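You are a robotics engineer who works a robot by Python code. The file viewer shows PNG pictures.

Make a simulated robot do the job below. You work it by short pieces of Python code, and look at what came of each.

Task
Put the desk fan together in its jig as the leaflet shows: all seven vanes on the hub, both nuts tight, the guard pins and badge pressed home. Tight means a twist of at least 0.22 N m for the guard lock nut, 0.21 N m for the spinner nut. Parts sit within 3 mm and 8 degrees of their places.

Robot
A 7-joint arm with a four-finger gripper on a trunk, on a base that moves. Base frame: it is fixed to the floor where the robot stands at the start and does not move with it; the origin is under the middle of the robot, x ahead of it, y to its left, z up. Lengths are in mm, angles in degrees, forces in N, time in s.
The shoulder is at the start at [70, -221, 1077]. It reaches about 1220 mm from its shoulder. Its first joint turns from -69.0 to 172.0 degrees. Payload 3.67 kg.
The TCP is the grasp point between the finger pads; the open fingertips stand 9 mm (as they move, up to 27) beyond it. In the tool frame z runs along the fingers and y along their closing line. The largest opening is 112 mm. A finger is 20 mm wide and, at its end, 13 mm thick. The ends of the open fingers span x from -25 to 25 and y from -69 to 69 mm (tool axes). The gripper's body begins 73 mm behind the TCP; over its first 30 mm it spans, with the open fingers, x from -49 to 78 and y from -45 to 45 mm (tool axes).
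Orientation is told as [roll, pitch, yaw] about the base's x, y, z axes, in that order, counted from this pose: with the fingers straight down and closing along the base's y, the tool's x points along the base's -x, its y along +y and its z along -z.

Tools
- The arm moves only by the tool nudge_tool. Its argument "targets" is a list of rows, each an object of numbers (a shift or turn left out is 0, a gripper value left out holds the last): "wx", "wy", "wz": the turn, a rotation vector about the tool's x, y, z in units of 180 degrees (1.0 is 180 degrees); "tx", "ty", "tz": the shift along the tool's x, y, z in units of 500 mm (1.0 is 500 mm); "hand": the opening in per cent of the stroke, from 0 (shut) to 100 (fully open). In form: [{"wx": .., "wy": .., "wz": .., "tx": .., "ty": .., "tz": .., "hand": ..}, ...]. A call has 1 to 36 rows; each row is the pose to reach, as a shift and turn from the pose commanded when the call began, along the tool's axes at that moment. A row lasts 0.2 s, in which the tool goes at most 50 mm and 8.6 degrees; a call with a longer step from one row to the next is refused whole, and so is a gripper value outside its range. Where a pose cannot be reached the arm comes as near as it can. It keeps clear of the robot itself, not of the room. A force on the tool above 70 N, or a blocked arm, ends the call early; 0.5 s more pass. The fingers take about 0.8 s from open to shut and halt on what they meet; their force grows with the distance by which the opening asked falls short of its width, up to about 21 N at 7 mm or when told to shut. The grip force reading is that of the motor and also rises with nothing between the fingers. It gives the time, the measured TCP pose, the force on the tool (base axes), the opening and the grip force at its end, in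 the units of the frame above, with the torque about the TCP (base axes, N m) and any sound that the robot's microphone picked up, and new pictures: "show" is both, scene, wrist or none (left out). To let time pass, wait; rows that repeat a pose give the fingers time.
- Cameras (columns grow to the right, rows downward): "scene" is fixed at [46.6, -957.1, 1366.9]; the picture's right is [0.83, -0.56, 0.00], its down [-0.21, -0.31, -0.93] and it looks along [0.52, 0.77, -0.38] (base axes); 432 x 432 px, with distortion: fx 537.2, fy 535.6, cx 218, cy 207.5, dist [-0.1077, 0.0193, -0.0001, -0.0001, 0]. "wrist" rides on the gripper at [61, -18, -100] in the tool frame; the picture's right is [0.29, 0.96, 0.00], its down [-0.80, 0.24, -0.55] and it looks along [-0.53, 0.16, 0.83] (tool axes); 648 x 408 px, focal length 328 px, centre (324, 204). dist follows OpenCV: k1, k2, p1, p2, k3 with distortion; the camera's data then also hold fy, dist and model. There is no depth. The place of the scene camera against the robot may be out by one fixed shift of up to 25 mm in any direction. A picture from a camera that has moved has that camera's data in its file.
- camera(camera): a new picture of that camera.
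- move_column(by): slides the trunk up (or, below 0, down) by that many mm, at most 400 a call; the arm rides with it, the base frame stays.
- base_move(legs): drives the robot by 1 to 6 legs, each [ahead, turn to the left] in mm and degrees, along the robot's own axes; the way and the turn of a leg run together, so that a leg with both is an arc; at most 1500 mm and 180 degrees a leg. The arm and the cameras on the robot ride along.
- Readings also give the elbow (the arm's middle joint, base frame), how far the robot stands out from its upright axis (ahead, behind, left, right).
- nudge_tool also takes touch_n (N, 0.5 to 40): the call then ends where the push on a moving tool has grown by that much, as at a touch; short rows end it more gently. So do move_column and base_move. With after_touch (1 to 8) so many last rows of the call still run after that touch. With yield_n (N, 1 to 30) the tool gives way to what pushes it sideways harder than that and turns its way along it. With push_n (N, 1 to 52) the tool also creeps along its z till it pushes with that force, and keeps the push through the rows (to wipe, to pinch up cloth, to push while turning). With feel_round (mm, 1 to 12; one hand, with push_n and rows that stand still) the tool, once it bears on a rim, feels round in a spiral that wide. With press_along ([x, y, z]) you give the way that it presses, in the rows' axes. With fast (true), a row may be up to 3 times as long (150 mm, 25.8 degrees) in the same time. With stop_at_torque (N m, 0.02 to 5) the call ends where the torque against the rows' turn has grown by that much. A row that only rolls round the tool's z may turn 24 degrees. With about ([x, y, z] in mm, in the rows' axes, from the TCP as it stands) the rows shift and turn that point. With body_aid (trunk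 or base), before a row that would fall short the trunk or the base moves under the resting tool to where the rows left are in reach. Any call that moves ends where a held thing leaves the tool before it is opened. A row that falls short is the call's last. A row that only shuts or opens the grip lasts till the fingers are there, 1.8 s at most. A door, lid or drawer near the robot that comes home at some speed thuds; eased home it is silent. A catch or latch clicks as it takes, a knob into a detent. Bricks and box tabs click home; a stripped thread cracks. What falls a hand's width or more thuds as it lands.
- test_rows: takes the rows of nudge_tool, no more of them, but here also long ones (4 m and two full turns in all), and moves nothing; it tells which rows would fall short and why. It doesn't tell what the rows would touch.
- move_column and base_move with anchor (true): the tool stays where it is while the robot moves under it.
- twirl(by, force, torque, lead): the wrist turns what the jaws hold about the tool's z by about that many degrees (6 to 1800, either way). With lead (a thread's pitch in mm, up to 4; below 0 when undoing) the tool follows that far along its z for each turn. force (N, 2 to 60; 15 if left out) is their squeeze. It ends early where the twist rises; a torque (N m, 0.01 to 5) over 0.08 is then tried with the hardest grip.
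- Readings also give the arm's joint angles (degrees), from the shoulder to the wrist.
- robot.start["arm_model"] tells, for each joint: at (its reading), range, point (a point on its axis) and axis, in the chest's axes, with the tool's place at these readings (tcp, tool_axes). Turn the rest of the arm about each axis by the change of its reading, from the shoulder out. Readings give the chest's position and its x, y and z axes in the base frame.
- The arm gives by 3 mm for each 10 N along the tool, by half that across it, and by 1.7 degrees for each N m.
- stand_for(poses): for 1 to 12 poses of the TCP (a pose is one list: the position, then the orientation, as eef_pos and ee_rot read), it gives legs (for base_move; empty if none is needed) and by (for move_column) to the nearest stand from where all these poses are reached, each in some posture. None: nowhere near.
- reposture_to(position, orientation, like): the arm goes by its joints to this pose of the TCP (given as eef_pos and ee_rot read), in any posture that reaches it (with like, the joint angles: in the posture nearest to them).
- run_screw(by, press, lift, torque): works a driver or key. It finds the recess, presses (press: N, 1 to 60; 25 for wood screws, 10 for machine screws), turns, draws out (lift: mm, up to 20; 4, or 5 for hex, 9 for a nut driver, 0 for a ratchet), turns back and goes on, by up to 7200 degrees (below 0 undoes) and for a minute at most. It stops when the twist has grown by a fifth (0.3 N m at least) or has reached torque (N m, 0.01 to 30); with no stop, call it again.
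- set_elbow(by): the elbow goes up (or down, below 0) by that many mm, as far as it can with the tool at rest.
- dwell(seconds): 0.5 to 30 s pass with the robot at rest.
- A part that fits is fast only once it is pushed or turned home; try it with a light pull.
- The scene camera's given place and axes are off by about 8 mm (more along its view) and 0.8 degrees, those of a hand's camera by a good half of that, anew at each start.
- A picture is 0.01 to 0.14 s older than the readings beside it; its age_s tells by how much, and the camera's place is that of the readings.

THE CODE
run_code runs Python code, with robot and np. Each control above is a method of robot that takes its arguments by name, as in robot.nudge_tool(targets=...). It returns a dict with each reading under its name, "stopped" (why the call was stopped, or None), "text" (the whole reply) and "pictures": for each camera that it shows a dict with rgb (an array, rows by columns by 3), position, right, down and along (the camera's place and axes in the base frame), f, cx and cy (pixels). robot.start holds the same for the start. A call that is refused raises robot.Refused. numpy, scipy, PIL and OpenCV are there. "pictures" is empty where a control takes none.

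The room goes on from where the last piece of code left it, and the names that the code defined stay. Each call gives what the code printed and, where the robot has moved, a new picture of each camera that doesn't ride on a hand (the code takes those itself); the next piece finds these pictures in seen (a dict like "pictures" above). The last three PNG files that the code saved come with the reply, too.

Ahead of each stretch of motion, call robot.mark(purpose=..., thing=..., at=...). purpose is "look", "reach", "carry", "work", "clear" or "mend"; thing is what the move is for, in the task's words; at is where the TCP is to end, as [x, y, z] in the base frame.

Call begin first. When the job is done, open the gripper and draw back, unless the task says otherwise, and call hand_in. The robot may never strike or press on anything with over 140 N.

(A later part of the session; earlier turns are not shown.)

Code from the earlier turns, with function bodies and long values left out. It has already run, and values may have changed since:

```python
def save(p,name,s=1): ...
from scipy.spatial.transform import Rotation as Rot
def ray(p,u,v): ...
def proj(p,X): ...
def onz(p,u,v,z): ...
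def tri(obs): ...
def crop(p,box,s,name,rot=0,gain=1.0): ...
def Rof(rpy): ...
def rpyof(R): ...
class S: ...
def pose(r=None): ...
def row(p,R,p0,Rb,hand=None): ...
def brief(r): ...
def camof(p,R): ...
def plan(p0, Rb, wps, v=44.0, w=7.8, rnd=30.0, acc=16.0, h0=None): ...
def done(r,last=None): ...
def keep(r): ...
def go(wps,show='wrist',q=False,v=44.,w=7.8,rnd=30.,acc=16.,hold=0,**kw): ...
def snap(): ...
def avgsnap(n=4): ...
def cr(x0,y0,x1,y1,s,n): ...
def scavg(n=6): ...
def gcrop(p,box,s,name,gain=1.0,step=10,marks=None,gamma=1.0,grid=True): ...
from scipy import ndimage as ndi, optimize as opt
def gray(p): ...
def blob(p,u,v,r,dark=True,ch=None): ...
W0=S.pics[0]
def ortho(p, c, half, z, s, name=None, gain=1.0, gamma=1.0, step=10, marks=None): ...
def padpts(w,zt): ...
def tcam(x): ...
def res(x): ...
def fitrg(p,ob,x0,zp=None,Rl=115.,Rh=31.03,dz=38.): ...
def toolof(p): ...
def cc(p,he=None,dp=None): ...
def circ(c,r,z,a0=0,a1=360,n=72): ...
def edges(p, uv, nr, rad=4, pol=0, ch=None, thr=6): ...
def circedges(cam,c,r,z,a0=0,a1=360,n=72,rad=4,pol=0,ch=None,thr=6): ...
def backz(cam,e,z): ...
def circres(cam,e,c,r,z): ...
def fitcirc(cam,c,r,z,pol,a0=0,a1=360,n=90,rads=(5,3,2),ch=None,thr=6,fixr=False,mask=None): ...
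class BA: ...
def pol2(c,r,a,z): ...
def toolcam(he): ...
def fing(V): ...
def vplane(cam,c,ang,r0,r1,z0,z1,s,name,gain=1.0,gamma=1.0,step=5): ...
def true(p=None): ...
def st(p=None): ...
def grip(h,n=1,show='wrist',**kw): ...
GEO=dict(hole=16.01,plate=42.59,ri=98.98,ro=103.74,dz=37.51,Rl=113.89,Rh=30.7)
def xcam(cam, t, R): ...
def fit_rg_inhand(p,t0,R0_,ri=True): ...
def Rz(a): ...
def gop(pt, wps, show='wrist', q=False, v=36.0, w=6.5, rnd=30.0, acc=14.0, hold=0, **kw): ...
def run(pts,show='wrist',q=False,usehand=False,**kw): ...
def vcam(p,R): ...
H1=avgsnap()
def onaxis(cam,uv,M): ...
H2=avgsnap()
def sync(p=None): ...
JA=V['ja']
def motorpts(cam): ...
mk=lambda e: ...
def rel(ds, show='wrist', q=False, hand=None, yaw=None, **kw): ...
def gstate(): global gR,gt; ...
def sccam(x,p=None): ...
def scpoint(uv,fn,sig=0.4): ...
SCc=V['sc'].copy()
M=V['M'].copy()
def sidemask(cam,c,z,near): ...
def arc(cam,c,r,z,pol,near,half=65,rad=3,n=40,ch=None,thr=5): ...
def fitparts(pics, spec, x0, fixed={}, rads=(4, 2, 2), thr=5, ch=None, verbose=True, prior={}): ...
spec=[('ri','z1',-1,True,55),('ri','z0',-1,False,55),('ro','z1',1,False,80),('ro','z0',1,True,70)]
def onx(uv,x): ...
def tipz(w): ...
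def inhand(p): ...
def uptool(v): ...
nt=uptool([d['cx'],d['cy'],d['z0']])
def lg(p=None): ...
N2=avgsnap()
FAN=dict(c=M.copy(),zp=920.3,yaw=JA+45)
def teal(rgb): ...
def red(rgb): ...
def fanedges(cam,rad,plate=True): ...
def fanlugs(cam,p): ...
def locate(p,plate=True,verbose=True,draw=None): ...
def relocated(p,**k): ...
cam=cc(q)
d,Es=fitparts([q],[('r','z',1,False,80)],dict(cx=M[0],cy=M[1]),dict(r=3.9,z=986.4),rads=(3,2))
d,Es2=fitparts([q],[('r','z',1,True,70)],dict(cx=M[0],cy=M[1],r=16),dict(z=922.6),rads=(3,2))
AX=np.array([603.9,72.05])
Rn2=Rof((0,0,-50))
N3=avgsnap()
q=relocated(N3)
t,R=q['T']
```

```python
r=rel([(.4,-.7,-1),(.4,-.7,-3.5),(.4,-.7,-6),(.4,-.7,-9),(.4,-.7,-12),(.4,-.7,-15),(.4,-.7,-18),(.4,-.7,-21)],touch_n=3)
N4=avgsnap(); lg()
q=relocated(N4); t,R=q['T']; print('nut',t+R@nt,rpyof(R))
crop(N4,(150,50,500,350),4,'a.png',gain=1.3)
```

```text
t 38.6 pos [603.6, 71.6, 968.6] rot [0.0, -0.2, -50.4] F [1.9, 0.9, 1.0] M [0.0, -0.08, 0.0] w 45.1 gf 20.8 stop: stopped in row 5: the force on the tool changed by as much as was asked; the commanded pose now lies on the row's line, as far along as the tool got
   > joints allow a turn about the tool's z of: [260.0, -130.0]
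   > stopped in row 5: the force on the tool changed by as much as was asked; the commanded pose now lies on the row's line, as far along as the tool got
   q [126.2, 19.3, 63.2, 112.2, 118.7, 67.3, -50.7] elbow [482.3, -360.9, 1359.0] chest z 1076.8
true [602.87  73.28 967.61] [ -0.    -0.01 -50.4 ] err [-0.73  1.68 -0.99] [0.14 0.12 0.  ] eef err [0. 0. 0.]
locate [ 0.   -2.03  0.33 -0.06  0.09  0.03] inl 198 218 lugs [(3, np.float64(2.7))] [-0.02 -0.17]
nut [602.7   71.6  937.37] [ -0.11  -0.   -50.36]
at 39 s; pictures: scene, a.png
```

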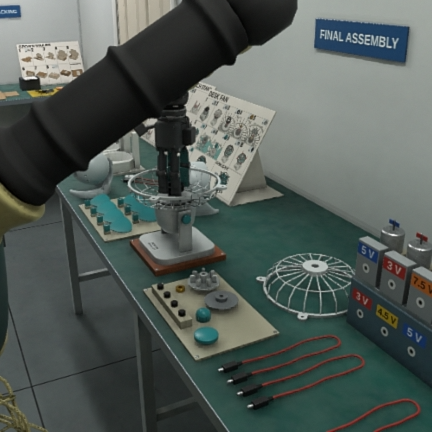

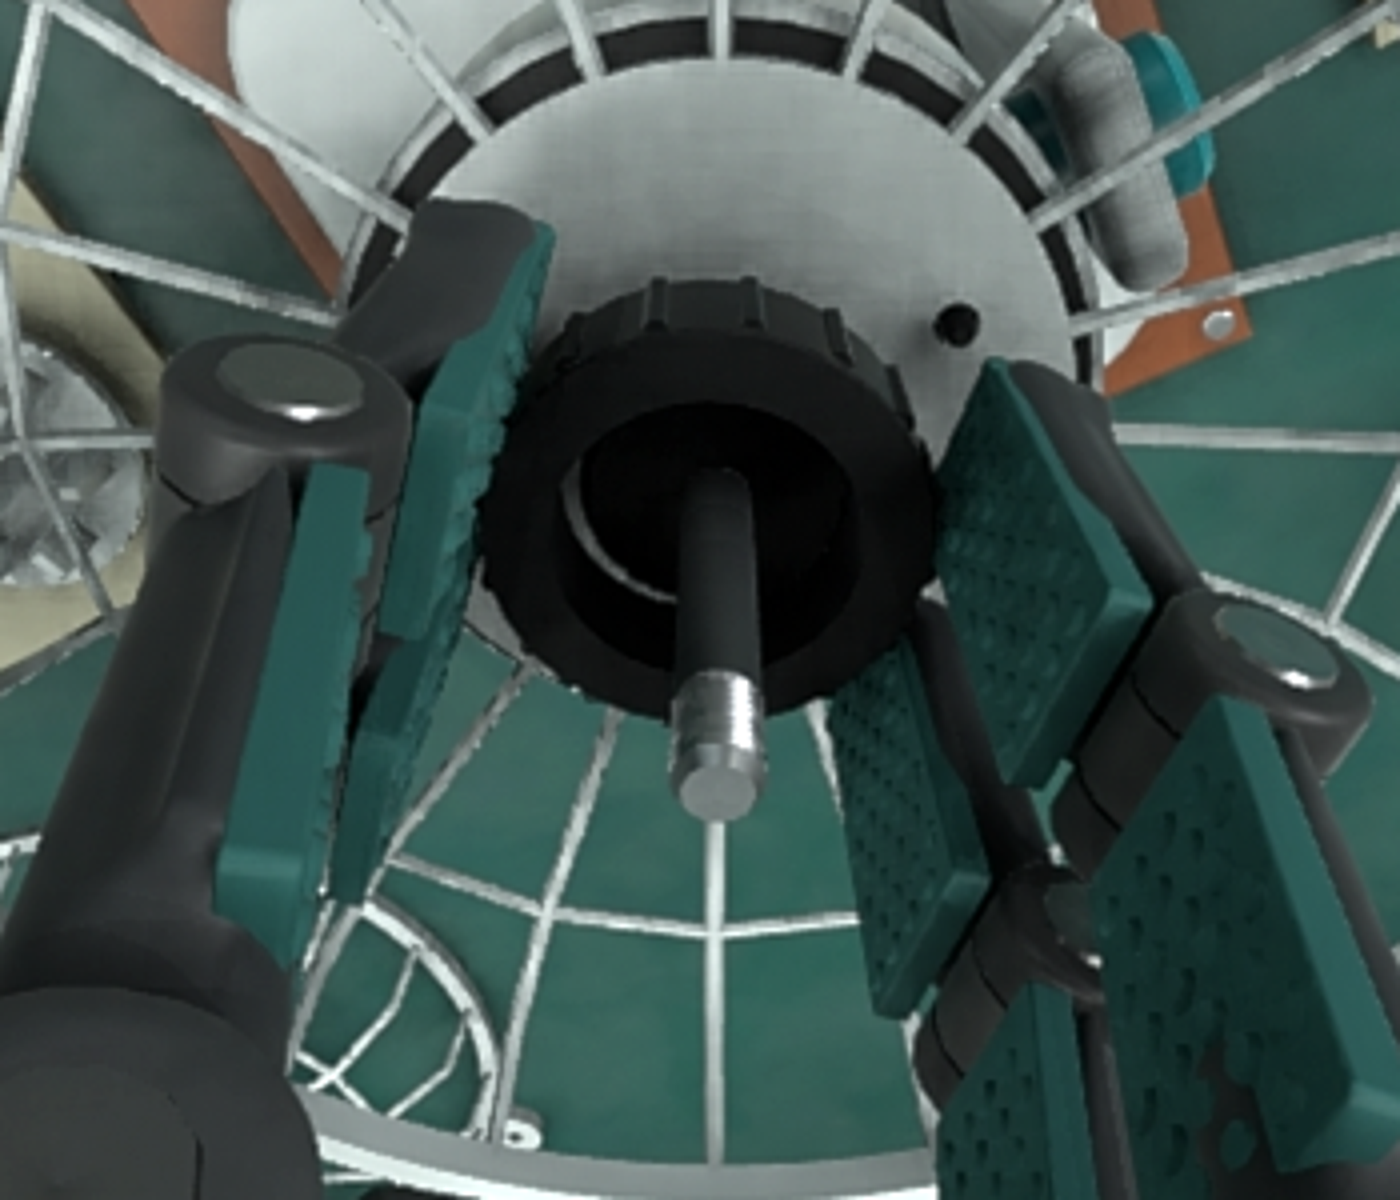

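```python
r=rel([(.8,.3,0),(1.2,.45,-.5),(1.2,.45,-2),(1.2,.45,-4),(1.2,.45,-6),(1.2,.45,-8),(1.2,.45,-10),(1.2,.45,-12),(1.2,.45,-14)],touch_n=4)
N5=avgsnap(); lg()
q=relocated(N5); t,R=q['T']; print('nut',t+R@nt,rpyof(R))
crop(N5,(150,50,500,350),4,'a.png',gain=1.3)
```

```text
t 40.5 pos [604.6, 70.9, 960.5] rot [-0.1, 0.1, -50.4] F [0.2, 1.3, 0.8] M [0.01, -0.02, -0.02] w 45.1 gf 20.6 stop: stopped in row 7: the force on the tool changed by as much as was asked; the commanded pose now lies on the row's line, as far along as the tool got
   > joints allow a turn about the tool's z of: [260.0, -130.0]
   > stopped in row 7: the force on the tool changed by as much as was asked; the commanded pose now lies on the row's line, as far along as the tool got
   q [125.8, 19.2, 62.9, 112.2, 118.3, 66.9, -50.7] elbow [487.3, -359.3, 1357.5] chest z 1076.8
true [603.31  71.36 961.25] [ -0.16  -0.01 -50.45] err [-1.29  0.46  0.75] [-0.12 -0.02 -0.05] eef err [0. 0. 0.]
locate [ 1.74 -0.04 -0.03  0.05  0.07  0.11] inl 166 179 lugs [(3, np.float64(2.8))] [-0.01 -0.18]
nut [604.82  71.68 930.65] [ -0.18   0.08 -50.34]
at 40 s; pictures: scene, a.png
```

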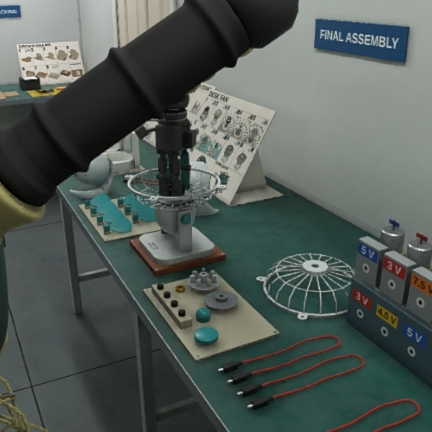

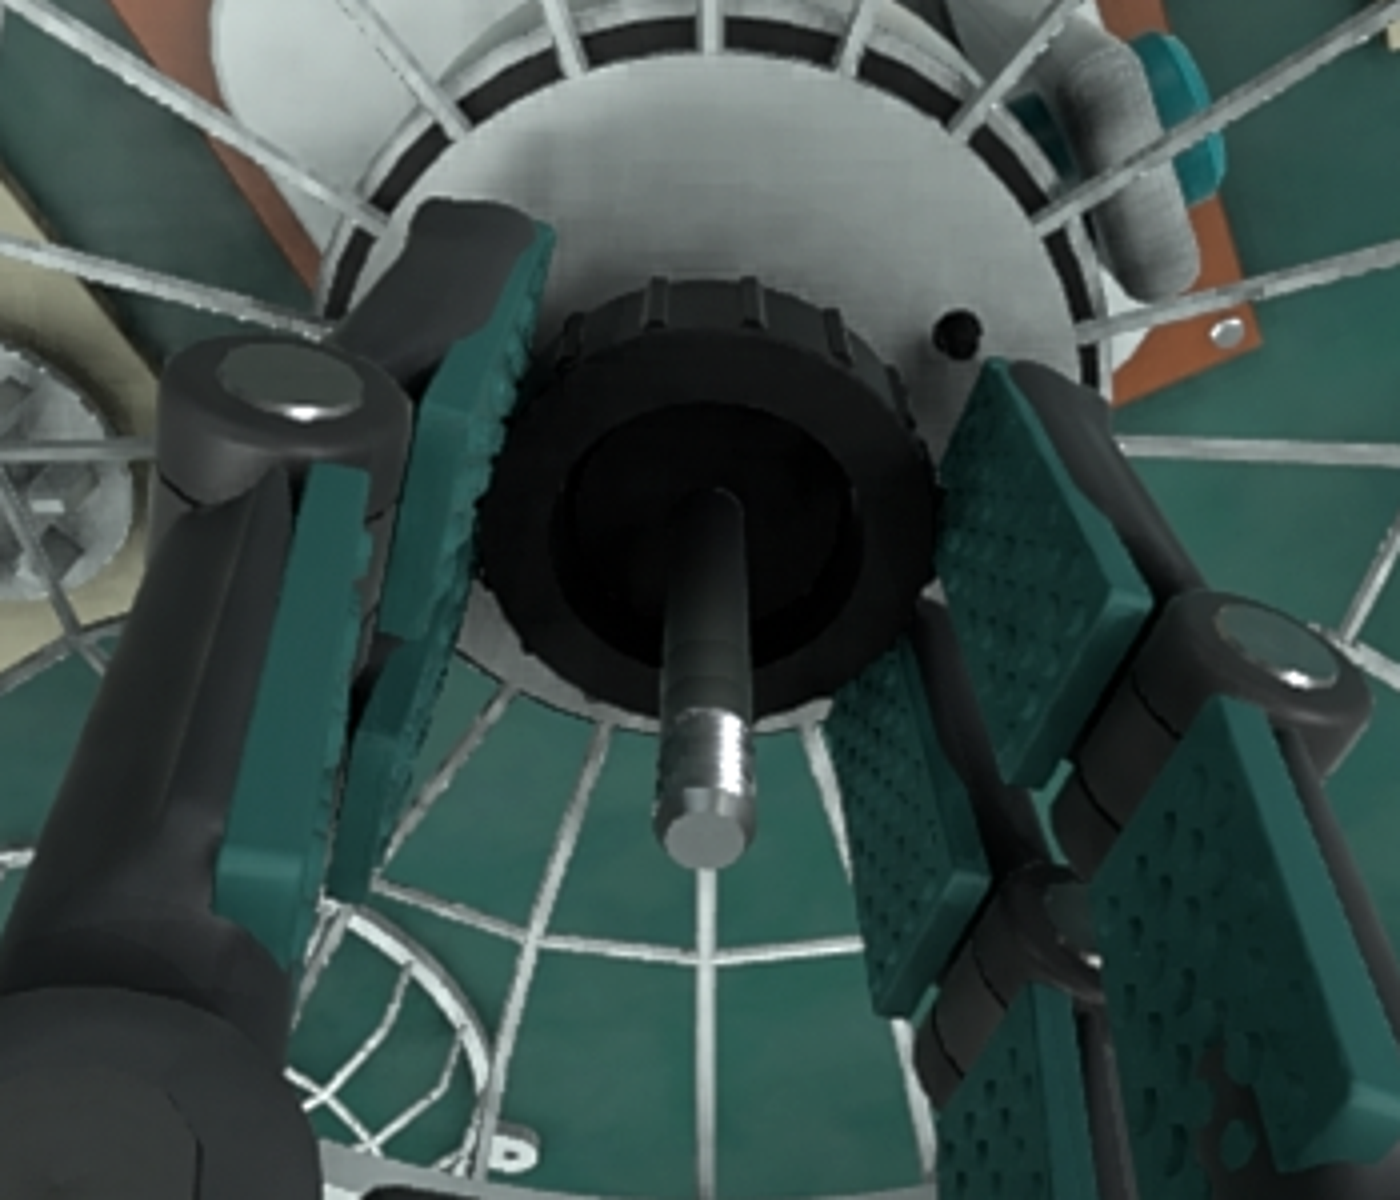

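```python
def turn(deg,shift=(0,0,0),dz=0.,step=23.,show='wrist',hand=None,q=False,first=True,**kw):
    # roll about the tool's z by deg (positive = clockwise from above); optional first row of base-frame shift
    n=int(np.ceil(abs(deg)/step)); t=S.cR.T@np.array(shift,float)/500; rows=[]
    base=dict(tx=float(t[0]),ty=float(t[1]),tz=float(t[2]))
    if np.any(shift): rows.append(dict(base,wz=0.))
    for i in range(1,n+1):
        a=deg*i/n; rows.append(dict(base,tz=base['tz']+dz*i/n/500,wz=float(a/180)))
    if hand is not None:
        for r_ in rows: r_['hand']=float(hand)
    r=robot.nudge_tool(targets=rows,show=show,**kw)
    last=(S.cp+np.array(shift)+S.cR[:,2]*dz,S.cR@Rz(deg))
    done(r,last)
    if 'push_n' in kw: S.cp=np.array([S.cp[0],S.cp[1],pose()[0][2]])
    if not q: brief(r)
    return r
robot.mark(purpose='work',thing='guard lock nut',at=[*AX,953])
try:
    r=turn(230,shift=(-.7,.5,0),push_n=4,stop_at_torque=0.15)
except robot.Refused as e:
    print('refused',e)
N6=avgsnap(); lg()
q=relocated(N6); t,R=q['T']; print('nut',t+R@nt,rpyof(R))
crop(N6,(150,50,500,350),4,'a.png',gain=1.3)
```

```text
t 44.1 pos [604.1, 72.7, 959.2] rot [-0.2, -0.4, 79.7] F [-1.4, 4.5, 2.6] M [0.17, -0.14, 0.04] w 45.1 gf 20.3 stop: None
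   > joints allow a turn about the tool's z of: [30.0, -360.0]
   q [151.9, -5.6, 31.5, 112.5, 165.1, 41.2, 142.0] elbow [338.6, -150.0, 1514.8] chest z 1076.8
true [602.33  74.65 959.86] [-0.12 -0.28 79.64] err [-1.57  3.25  0.66] [ 0.24 -0.31  0.04] eef err [0.2 1.3 0. ]
locate [ 1.92 -1.5  -0.58 -0.09 -0.12  0.  ] inl 173 185 lugs [] []
nut [604.19  72.89 928.7 ] [-0.26 -0.21 79.64]
at 44 s; pictures: scene, a.png
```

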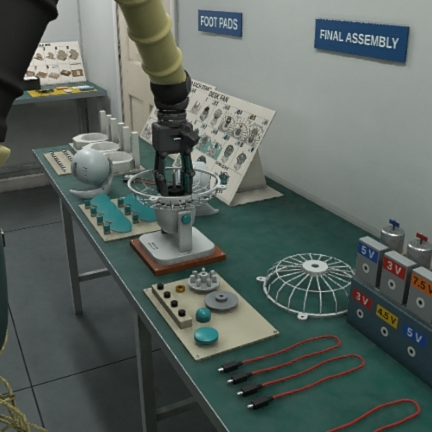

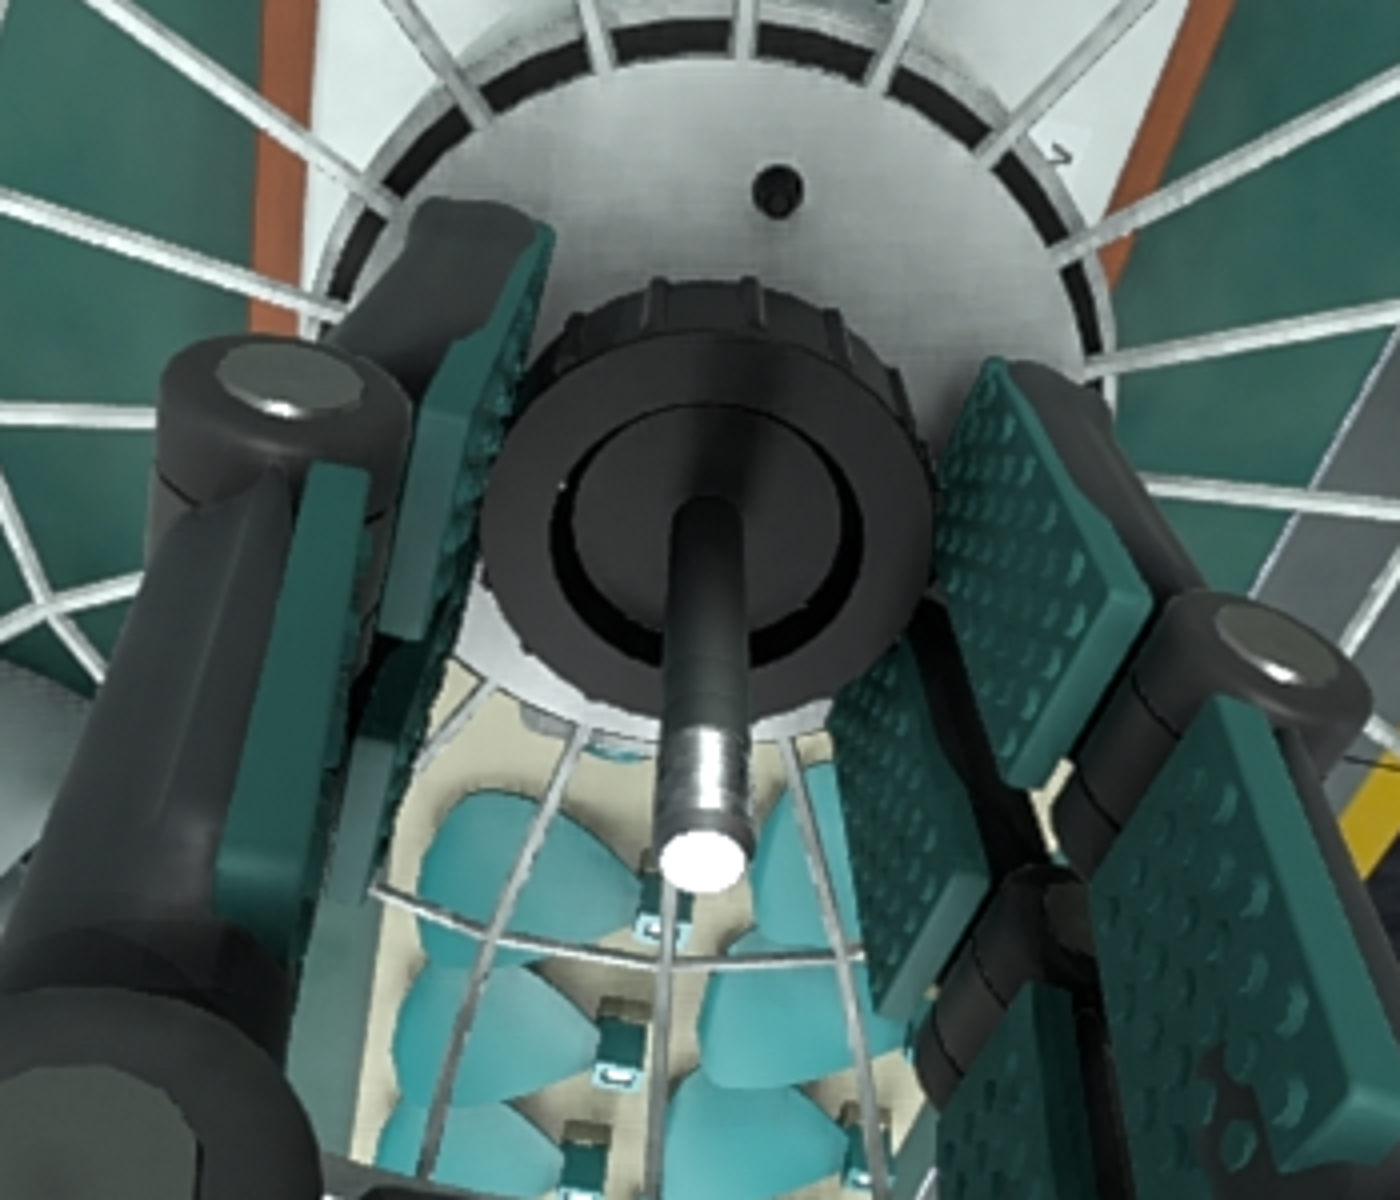

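```python
def roll_rows(deg,hand=None,step=23.,shift=(0,0,0)):
    n=int(np.ceil(abs(deg)/step)); t=S.cR.T@np.array(shift,float)/500
    return [dict(tx=float(t[0]),ty=float(t[1]),tz=float(t[2]),wz=float(deg*i/n/180),**({} if hand is None else dict(hand=hand))) for i in range(1,n+1)]
r=robot.nudge_tool(targets=[dict(hand=50.)]+roll_rows(-200,50.),show='wrist'); S.hand=50
done(r,(S.cp,S.cR@Rz(-200))); brief(r)
N7=avgsnap(); lg()
q=relocated(N7); t,R=q['T']; print('tcp',t,rpyof(R))
d,Es=fitparts([q],[('ro','z0+13',1,False,60),('ro','z0',1,True,60)],dict(cx=604,cy=72,z0=928.7),dict(ro=23.55))
crop(N7,(150,50,500,350),4,'a.png',gain=1.3)
```

```text
t 47.6 pos [603.0, 72.1, 957.8] rot [0.2, 0.1, -79.7] F [-0.1, -0.3, 0.2] M [0.03, 0.0, 0.0] w 55.6 gf 0.2 stop: None
   > joints allow a turn about the tool's z of: [230.0, -160.0]
   q [124.1, 19.8, 64.5, 112.6, 116.4, 67.9, -19.9] elbow [494.7, -366.5, 1345.8] chest z 1076.7
true [601.28  72.55 956.68] [  0.2    0.18 -79.88] err [-2.62  1.15 -2.52] [ 0.2  -0.31  0.52] eef err [-0.9  0.7 -1.4]
locate [ 2.29 -0.36  1.2   0.23  0.1   0.02] inl 158 170 lugs [(1, np.float64(2.8))] [ 0.11 -0.02]
tcp [603.57  72.2  957.87] [  0.15   0.42 -79.85]
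{'ro': 23.55, 'cx': 604.7, 'cy': 71.1, 'z0': 928.57} inl 0.72 74
at 48 s; pictures: scene, a.png
```

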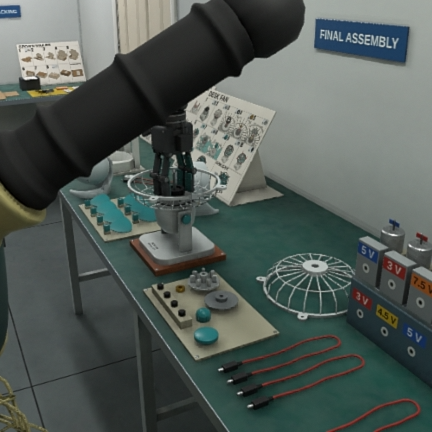

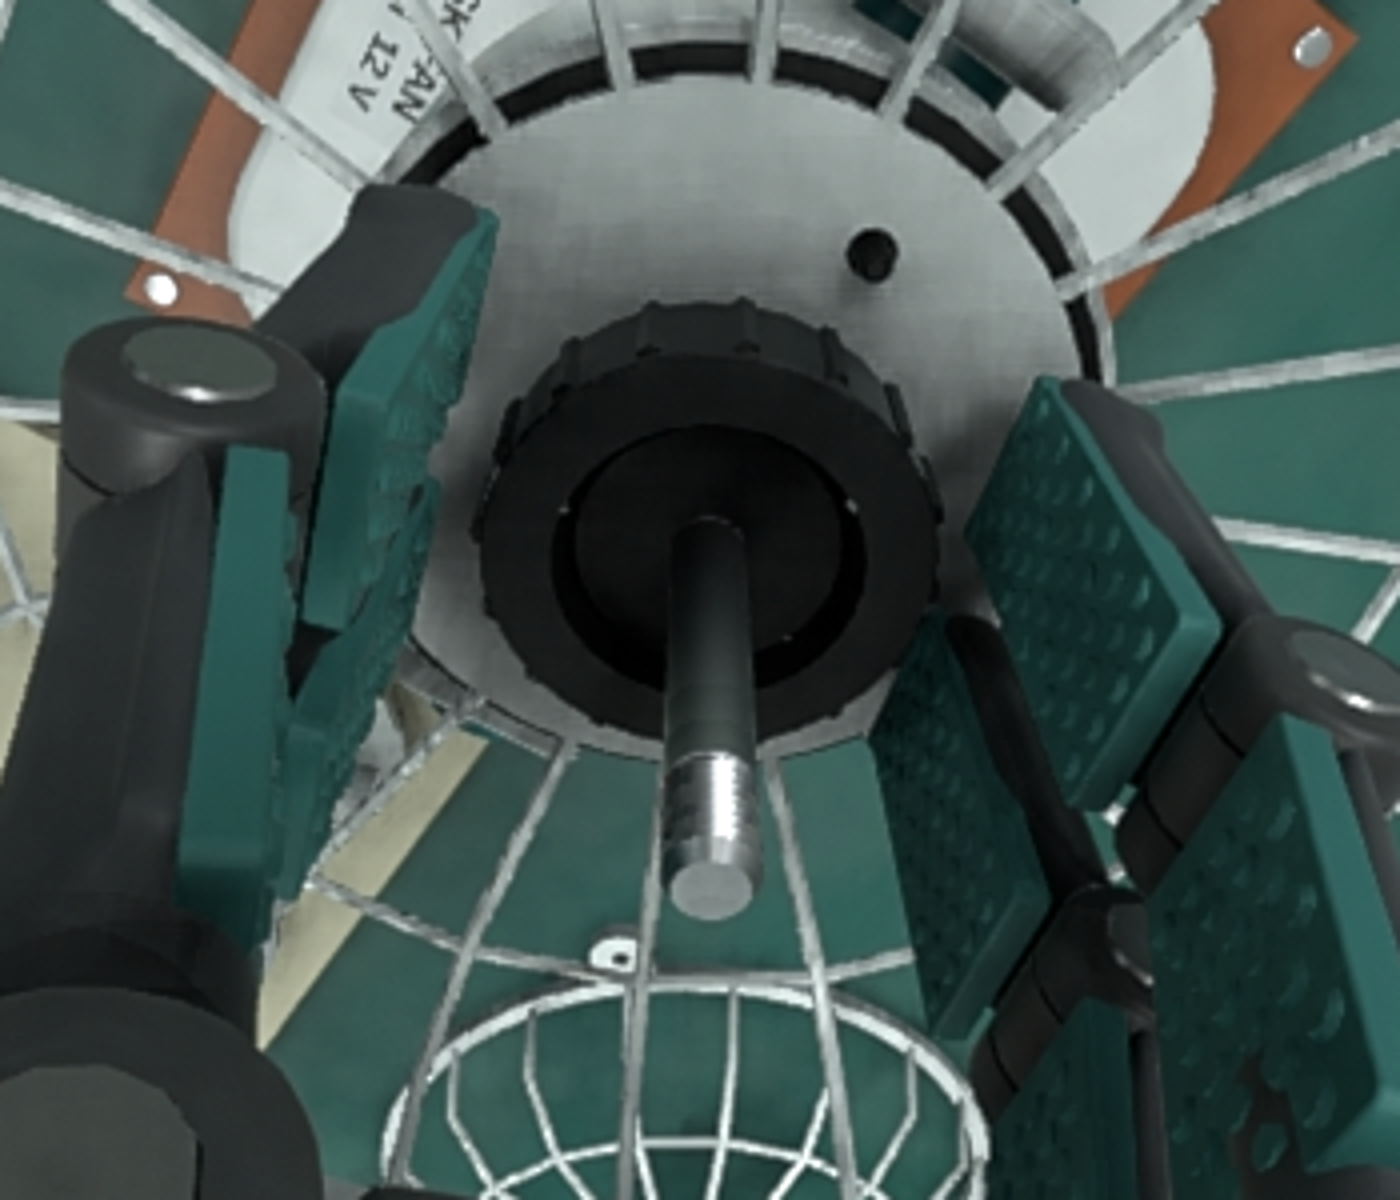

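```python
r=robot.twirl(by=1000,force=15,torque=0.32,lead=2.5)
S.r=r; brief(r); print({k:v for k,v in r.items() if k not in('text','pictures')})
S.cp,S.cR=pose(r); S.hand=r['gripper_width']/1.12
N8=avgsnap(); lg()
q=relocated(N8); t,R=q['T']; print('tcp',t,rpyof(R))
d,Es=fitparts([q],[('ro','z0+13',1,False,60),('ro','z0',1,True,60)],dict(cx=604,cy=72,z0=923),dict(ro=23.55))
crop(N8,(150,50,500,350),4,'a.png',gain=1.3)
```

```text
t 119.7 pos [605.0, 72.5, 955.4] rot [-0.1, 0.8, -50.1] F [-0.6, 0.2, 0.0] M [0.02, -0.01, 0.01] w 66.5 gf 0.0 stop: the twist at the wrist rose to the torque asked for
   > mean force: [0.04, -0.01, 0.16]
   > fingers rolled: 827.0
   > strokes: 10
   > stopped: the twist at the wrist rose to the torque asked for
   q [117.7, 22.3, 71.2, 112.2, 112.2, 73.8, -47.4] elbow [513.9, -387.6, 1296.9] chest z 1076.6
{'stopped': 'the twist at the wrist rose to the torque asked for', 'clock': 119.7, 'eef_pos': [605.0, 72.5, 955.4], 'ee_rot': [-0.1, 0.8, -50.1], 'ft_force': [-0.6, 0.2, 0.0], 'mean force': [0.04, -0.01, 0.16], 'moment': [0.02, -0.01, 0.01], 'gripper_width': 66.5, 'grip_force': 0.0, 'joint angles': [117.7, 22.3, 71.2, 112.2, 112.2, 73.8, -47.4], 'elbow': [513.9, -387.6, 1296.9], 'trunk travel left (down, up)': [-524.0, 316.0], 'robot x, y, heading': [-1.9, 0.0, 0.0], 'stands out': [661.0, 280.0, 300.0, 469.0], 'chest position': [-0.4, -0.7, 1076.6], 'chest axes': [[1.0, 0.0, -0.0002], [0.0, 1.0, 0.0003], [0.0002, -0.0003, 1.0]], 'fingers rolled': 827.0, 'strokes': 10}
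true [603.61  72.13 955.84] [ -0.12   0.97 -50.23] err [-1.39 -0.37  0.44] [ 0.12  0.12 -0.13] eef err [0. 0. 0.]
locate [ 1.54 -0.15 -0.02 -0.13  0.04 -0.01] inl 142 159 lugs [(3, np.float64(2.7))] [-2.61  2.19]
tcp [605.15  71.98 955.82] [ -0.23   0.9  -50.25]
{'ro': 23.55, 'cx': 605.44, 'cy': 71.99, 'z0': 921.3} inl 0.77 70
at 120 s; pictures: scene, a.png
```

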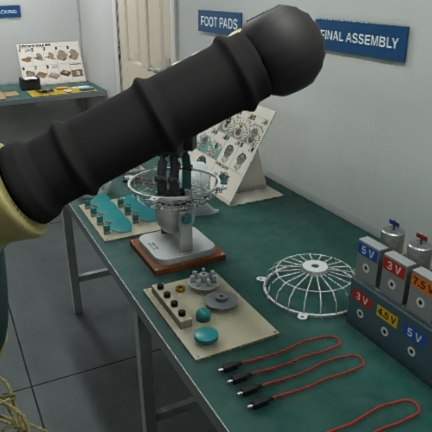

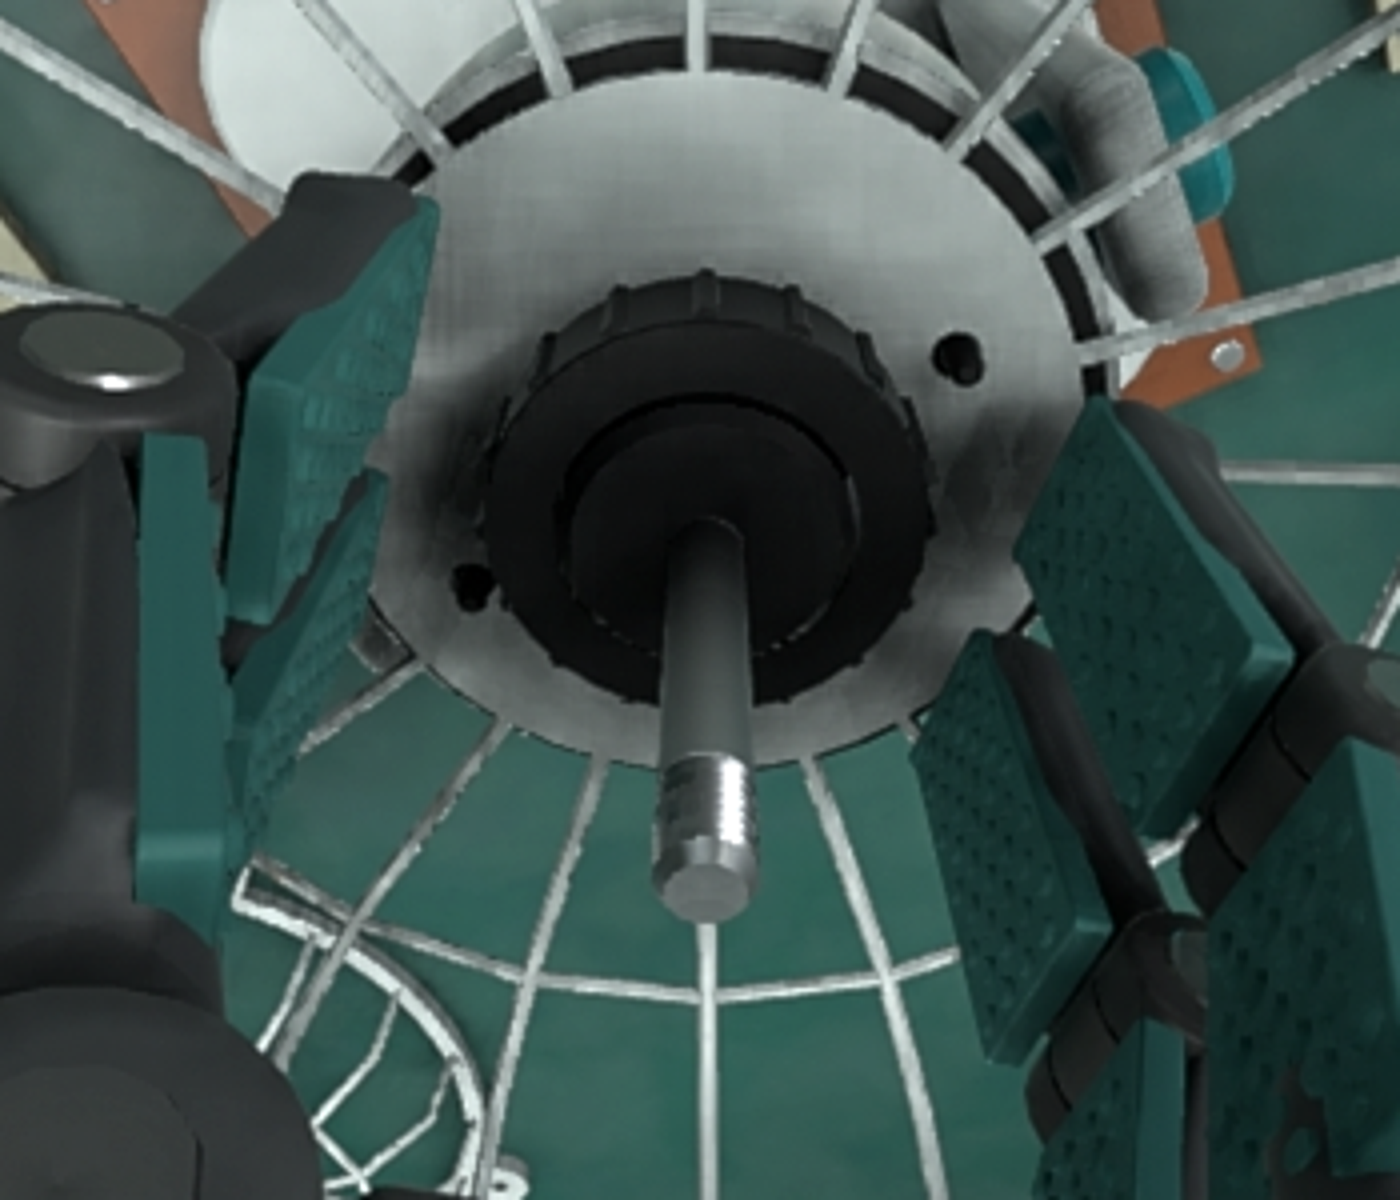

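```python
def yellow(rgb): return rgb[...,2]
ds,Es=fitparts([H1,W0],[('ro','z1',1,False,70),('ro','z0',1,True,60)],dict(cx=518,cy=-94.4,ro=9.5,z1=790.2),dict(z0=783),ch=yellow,rads=(2,2))
dh,Eh=fitparts([H1],[('ro','z1',0,None,70)],dict(cx=568.5,cy=-105.3,ro=33),dict(z1=793),rads=(3,2),thr=3)
def dual(p,X,col): return (proj(cc(p) if 'dist' not in p else sccam(SCc,p),X),col)
cs=sccam(SCc)
vplane(cs,(568.5,-105.3),-34,-75,45,775,825,12,'a.png',gamma=0.8)
ortho(cc(H1),(520,-110),75,793,8,'b.png',gamma=0.8)
ortho(cc(H2),(480,-130),90,798,6,'c.png',gamma=0.8)
```

```text
{'z0': 783.0, 'cx': 517.83, 'cy': -95.05, 'ro': 10.53, 'z1': 787.99} inl 0.86 160
{'z1': 793.0, 'cx': 568.57, 'cy': -105.83, 'ro': 33.97} inl 0.91 58
at 120 s; pictures: a.png, b.png, c.png
```

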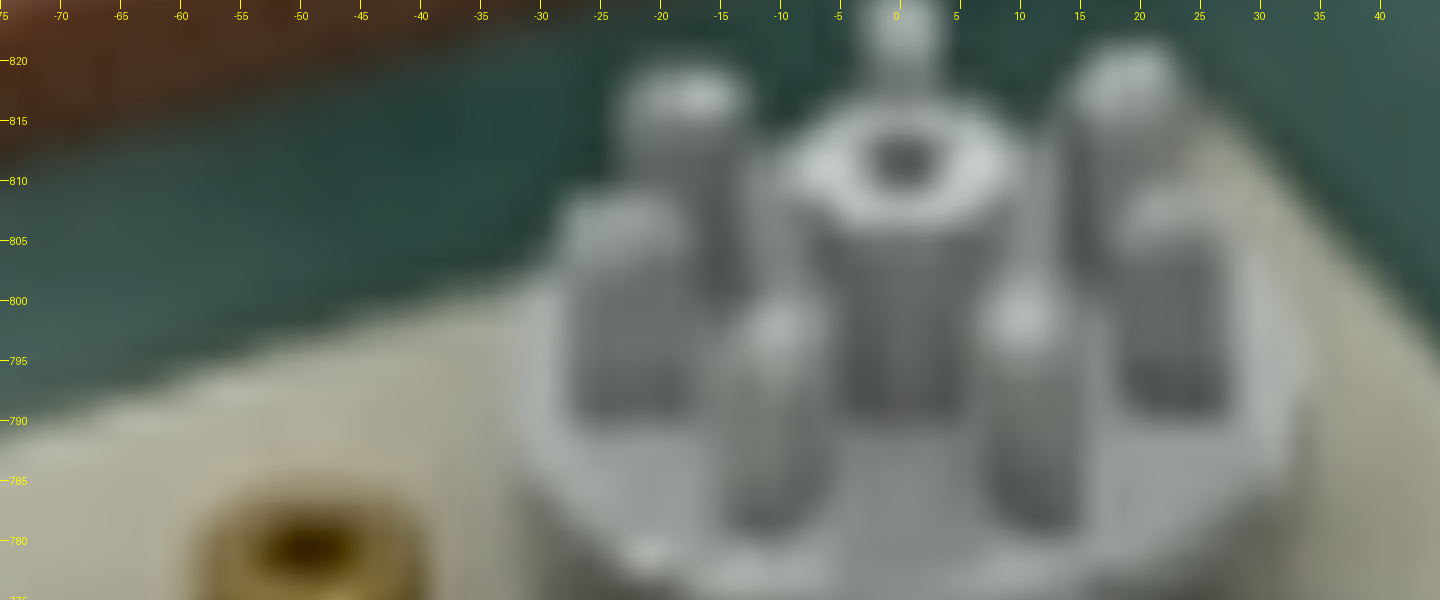

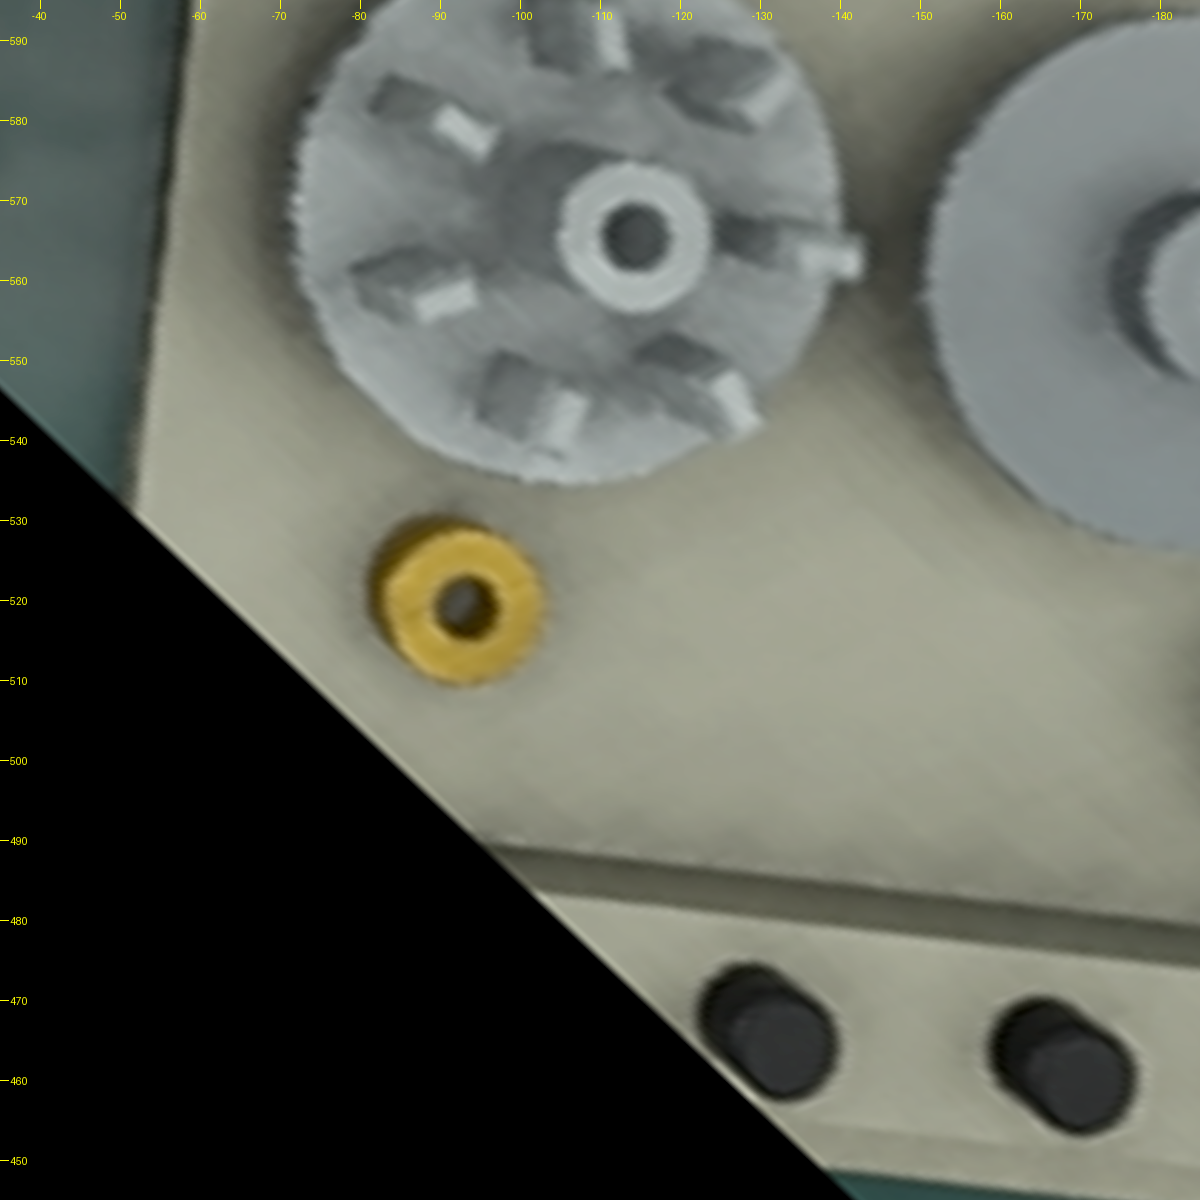

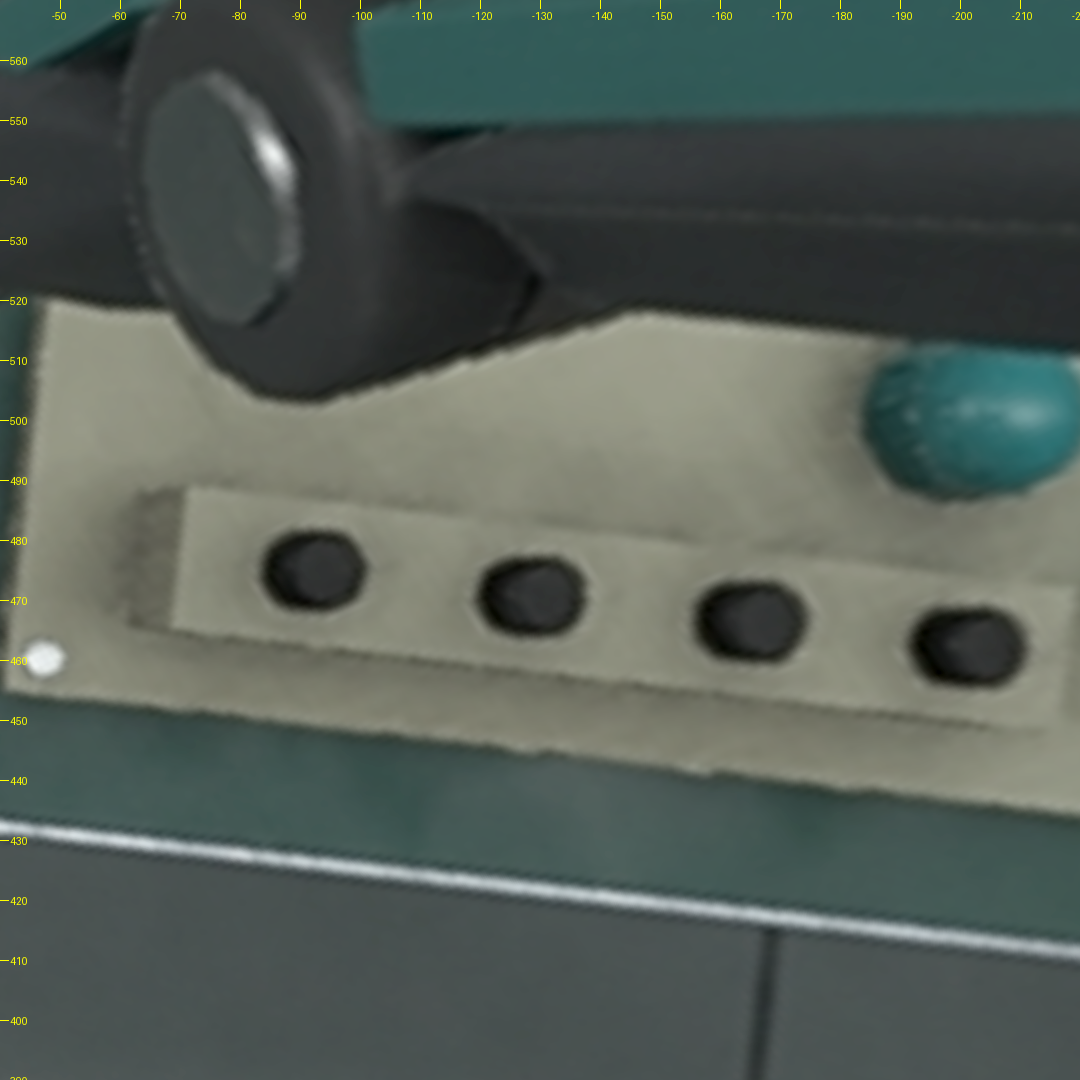

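```python
SP=np.array([517.9,-94.7]); HUB=np.array([568.5,-105.6]); ZT=783.0
BA_=np.radians(-6.6); eu=np.array([np.cos(BA_),np.sin(BA_)]); ev=np.array([-np.sin(BA_),np.cos(BA_)])
PINS=[np.array([475.2,-90.0])-36*i*ev for i in range(4)]
def fingerpts(w,step=2.5,L=45):
    zt=tipz(w); P=[]
    for x in np.r_[np.arange(5,25.1,step),-np.arange(5,25.1,step)]:
        for s_ in(1,-1):
            for y in (0,6.5,13):
                for z in np.arange(0,L+.1,5): P.append([x,s_*(w/2+y),zt-z])
    return np.array(P)
def dcyl(P,c,r,z1): 
    a=np.hypot(P[:,0]-c[0],P[:,1]-c[1])-r; b=P[:,2]-z1
    return np.where((a>0)&(b>0),np.hypot(a,b),np.maximum(a,b))
def dbox(P,c,hu,hv,z1):
    q=P[:,:2]-c; a=np.c_[np.abs(q@eu)-hu,np.abs(q@ev)-hv,P[:,2]-z1]
    return np.linalg.norm(np.maximum(a,0),axis=1)+np.minimum(a.max(1),0)
def trayclear(P):
    return min(dcyl(P,HUB,33.7,794).min(),dcyl(P,HUB,28.5,812).min(),dbox(P,(PINS[1]+PINS[2])/2,12,73.5,798).min(),min(dcyl(P,c,6.7,808).min() for c in PINS))
def Rtilt(yaw,th): return Rof((0,0,yaw))@Rot.from_euler('y',th,degrees=True).as_matrix()
FP=np.r_[fingerpts(27),fingerpts(19)]
res_=[]
for yaw in range(-240,-130,10):
    for th in (-15,-18,-21,-24,-27,-30):
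        for xo in (16,18,20,22):
            R=Rtilt(yaw,th); P=FP@R.T; 
            c=R@np.array([xo,0,tipz(20)]); zc=c[2]-P[:,2].min()+1.2
            T=np.array([*SP,ZT+zc])-c
            res_.append((round(trayclear(P+T),1),round(zc,1),yaw,th,xo))
print(Rtilt(-187,-25)@[25,0,0])
for zc in (2.6,3.2,4.0): print(zc,sorted([x for x in res_ if x[1]<=zc],reverse=True)[:6])
```

```text
[ 22.49  -2.76 -10.57]
2.6 [(np.float64(0.1), np.float64(2.6), -190, -27, 22), (np.float64(0.0), np.float64(2.5), -190, -24, 22), (np.float64(-0.5), np.float64(2.3), -190, -21, 22), (np.float64(-1.0), np.float64(2.6), -180, -27, 22), (np.float64(-1.8), np.float64(2.3), -180, -21, 22), (np.float64(-1.9), np.float64(2.5), -180, -24, 22)]
3.2 [(np.float64(1.3), np.float64(2.8), -190, -30, 22), (np.float64(0.1), np.float64(2.6), -190, -27, 22), (np.float64(0.0), np.float64(2.8), -180, -30, 22), (np.float64(0.0), np.float64(2.5), -190, -24, 22), (np.float64(-0.4), np.float64(3.1), -190, -21, 20), (np.float64(-0.5), np.float64(2.3), -190, -21, 22)]
4.0 [(np.float64(1.7), np.float64(3.8), -190, -30, 20), (np.float64(1.3), np.float64(2.8), -190, -30, 22), (np.float64(0.9), np.float64(3.8), -180, -30, 20), (np.float64(0.6), np.float64(3.5), -190, -27, 20), (np.float64(0.5), np.float64(3.8), -190, -21, 18), (np.float64(0.2), np.float64(3.3), -190, -24, 20)]
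at 120 s; pictures: none, as the robot has not moved
```

```python
FAN['yaw']=FAN['yaw']-1.0
q=relocated(N8)
Rsp=Rtilt(-6.6,27); spt=np.array([-21.,0,tipz(20)])
P=FP@Rsp.T; c=Rsp@spt; zc=c[2]-P[:,2].min(); print(zc,Rsp@[-25,0,0],rpyof(Rsp))
T=np.array([*SP,ZT+zc+0.8])-c; print(T,trayclear(P+T))
print(robot.test_rows(targets=[row(T,Rsp,S.cp,S.cR)])['text'])
```

```text
locate [ 1.54 -0.15 -0.02 -0.13  0.04  0.  ] inl 141 157 lugs [] []
1.8809730106722853 [ 22.13  -2.56 -11.35] [ 0.  27.  -6.6]
[511.46 -93.95 819.21] 2.7710086138926213
every row is in reach
at 120 s; pictures: scene
```

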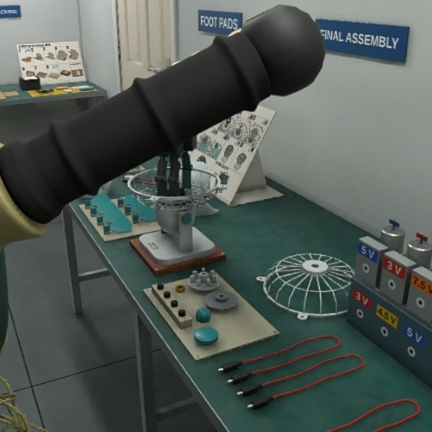

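```python
S.cp,S.cR=q['T']; S.cp=S.cp.copy()
p0=S.cp.copy()
robot.mark(purpose='reach',thing='spacer',at=list(T))
r=go([((p0[0],p0[1],1035),S.cR,59),((520,-98,1020),Rtilt(-15,18),30),(T+[0,0,32],Rsp,24)],rnd=28,hold=1)
P0=avgsnap(); lg()
crop(P0,(0,0,648,408),2.4,'a.png',gain=1.2)
```

```text
t 123.1 pos [510.2, -93.7, 852.1] rot [0.0, 26.5, -6.2] F [-0.4, 0.0, 0.7] M [-0.03, 0.01, 0.0] w 26.9 gf 0.0 stop: None
   > joints allow a turn about the tool's z of: [310.0, -70.0]
   q [101.4, 43.4, 73.3, 121.7, 119.1, 82.5, -101.5] elbow [464.8, -554.8, 1147.4] chest z 1076.5
true [508.87 -93.67 850.42] [ 0.03 26.61 -6.29] err [-2.58  0.28 -0.78] [-0.02 -0.39  0.3 ] eef err [-1.26  0.25  0.89]
at 123 s; pictures: scene, a.png
```

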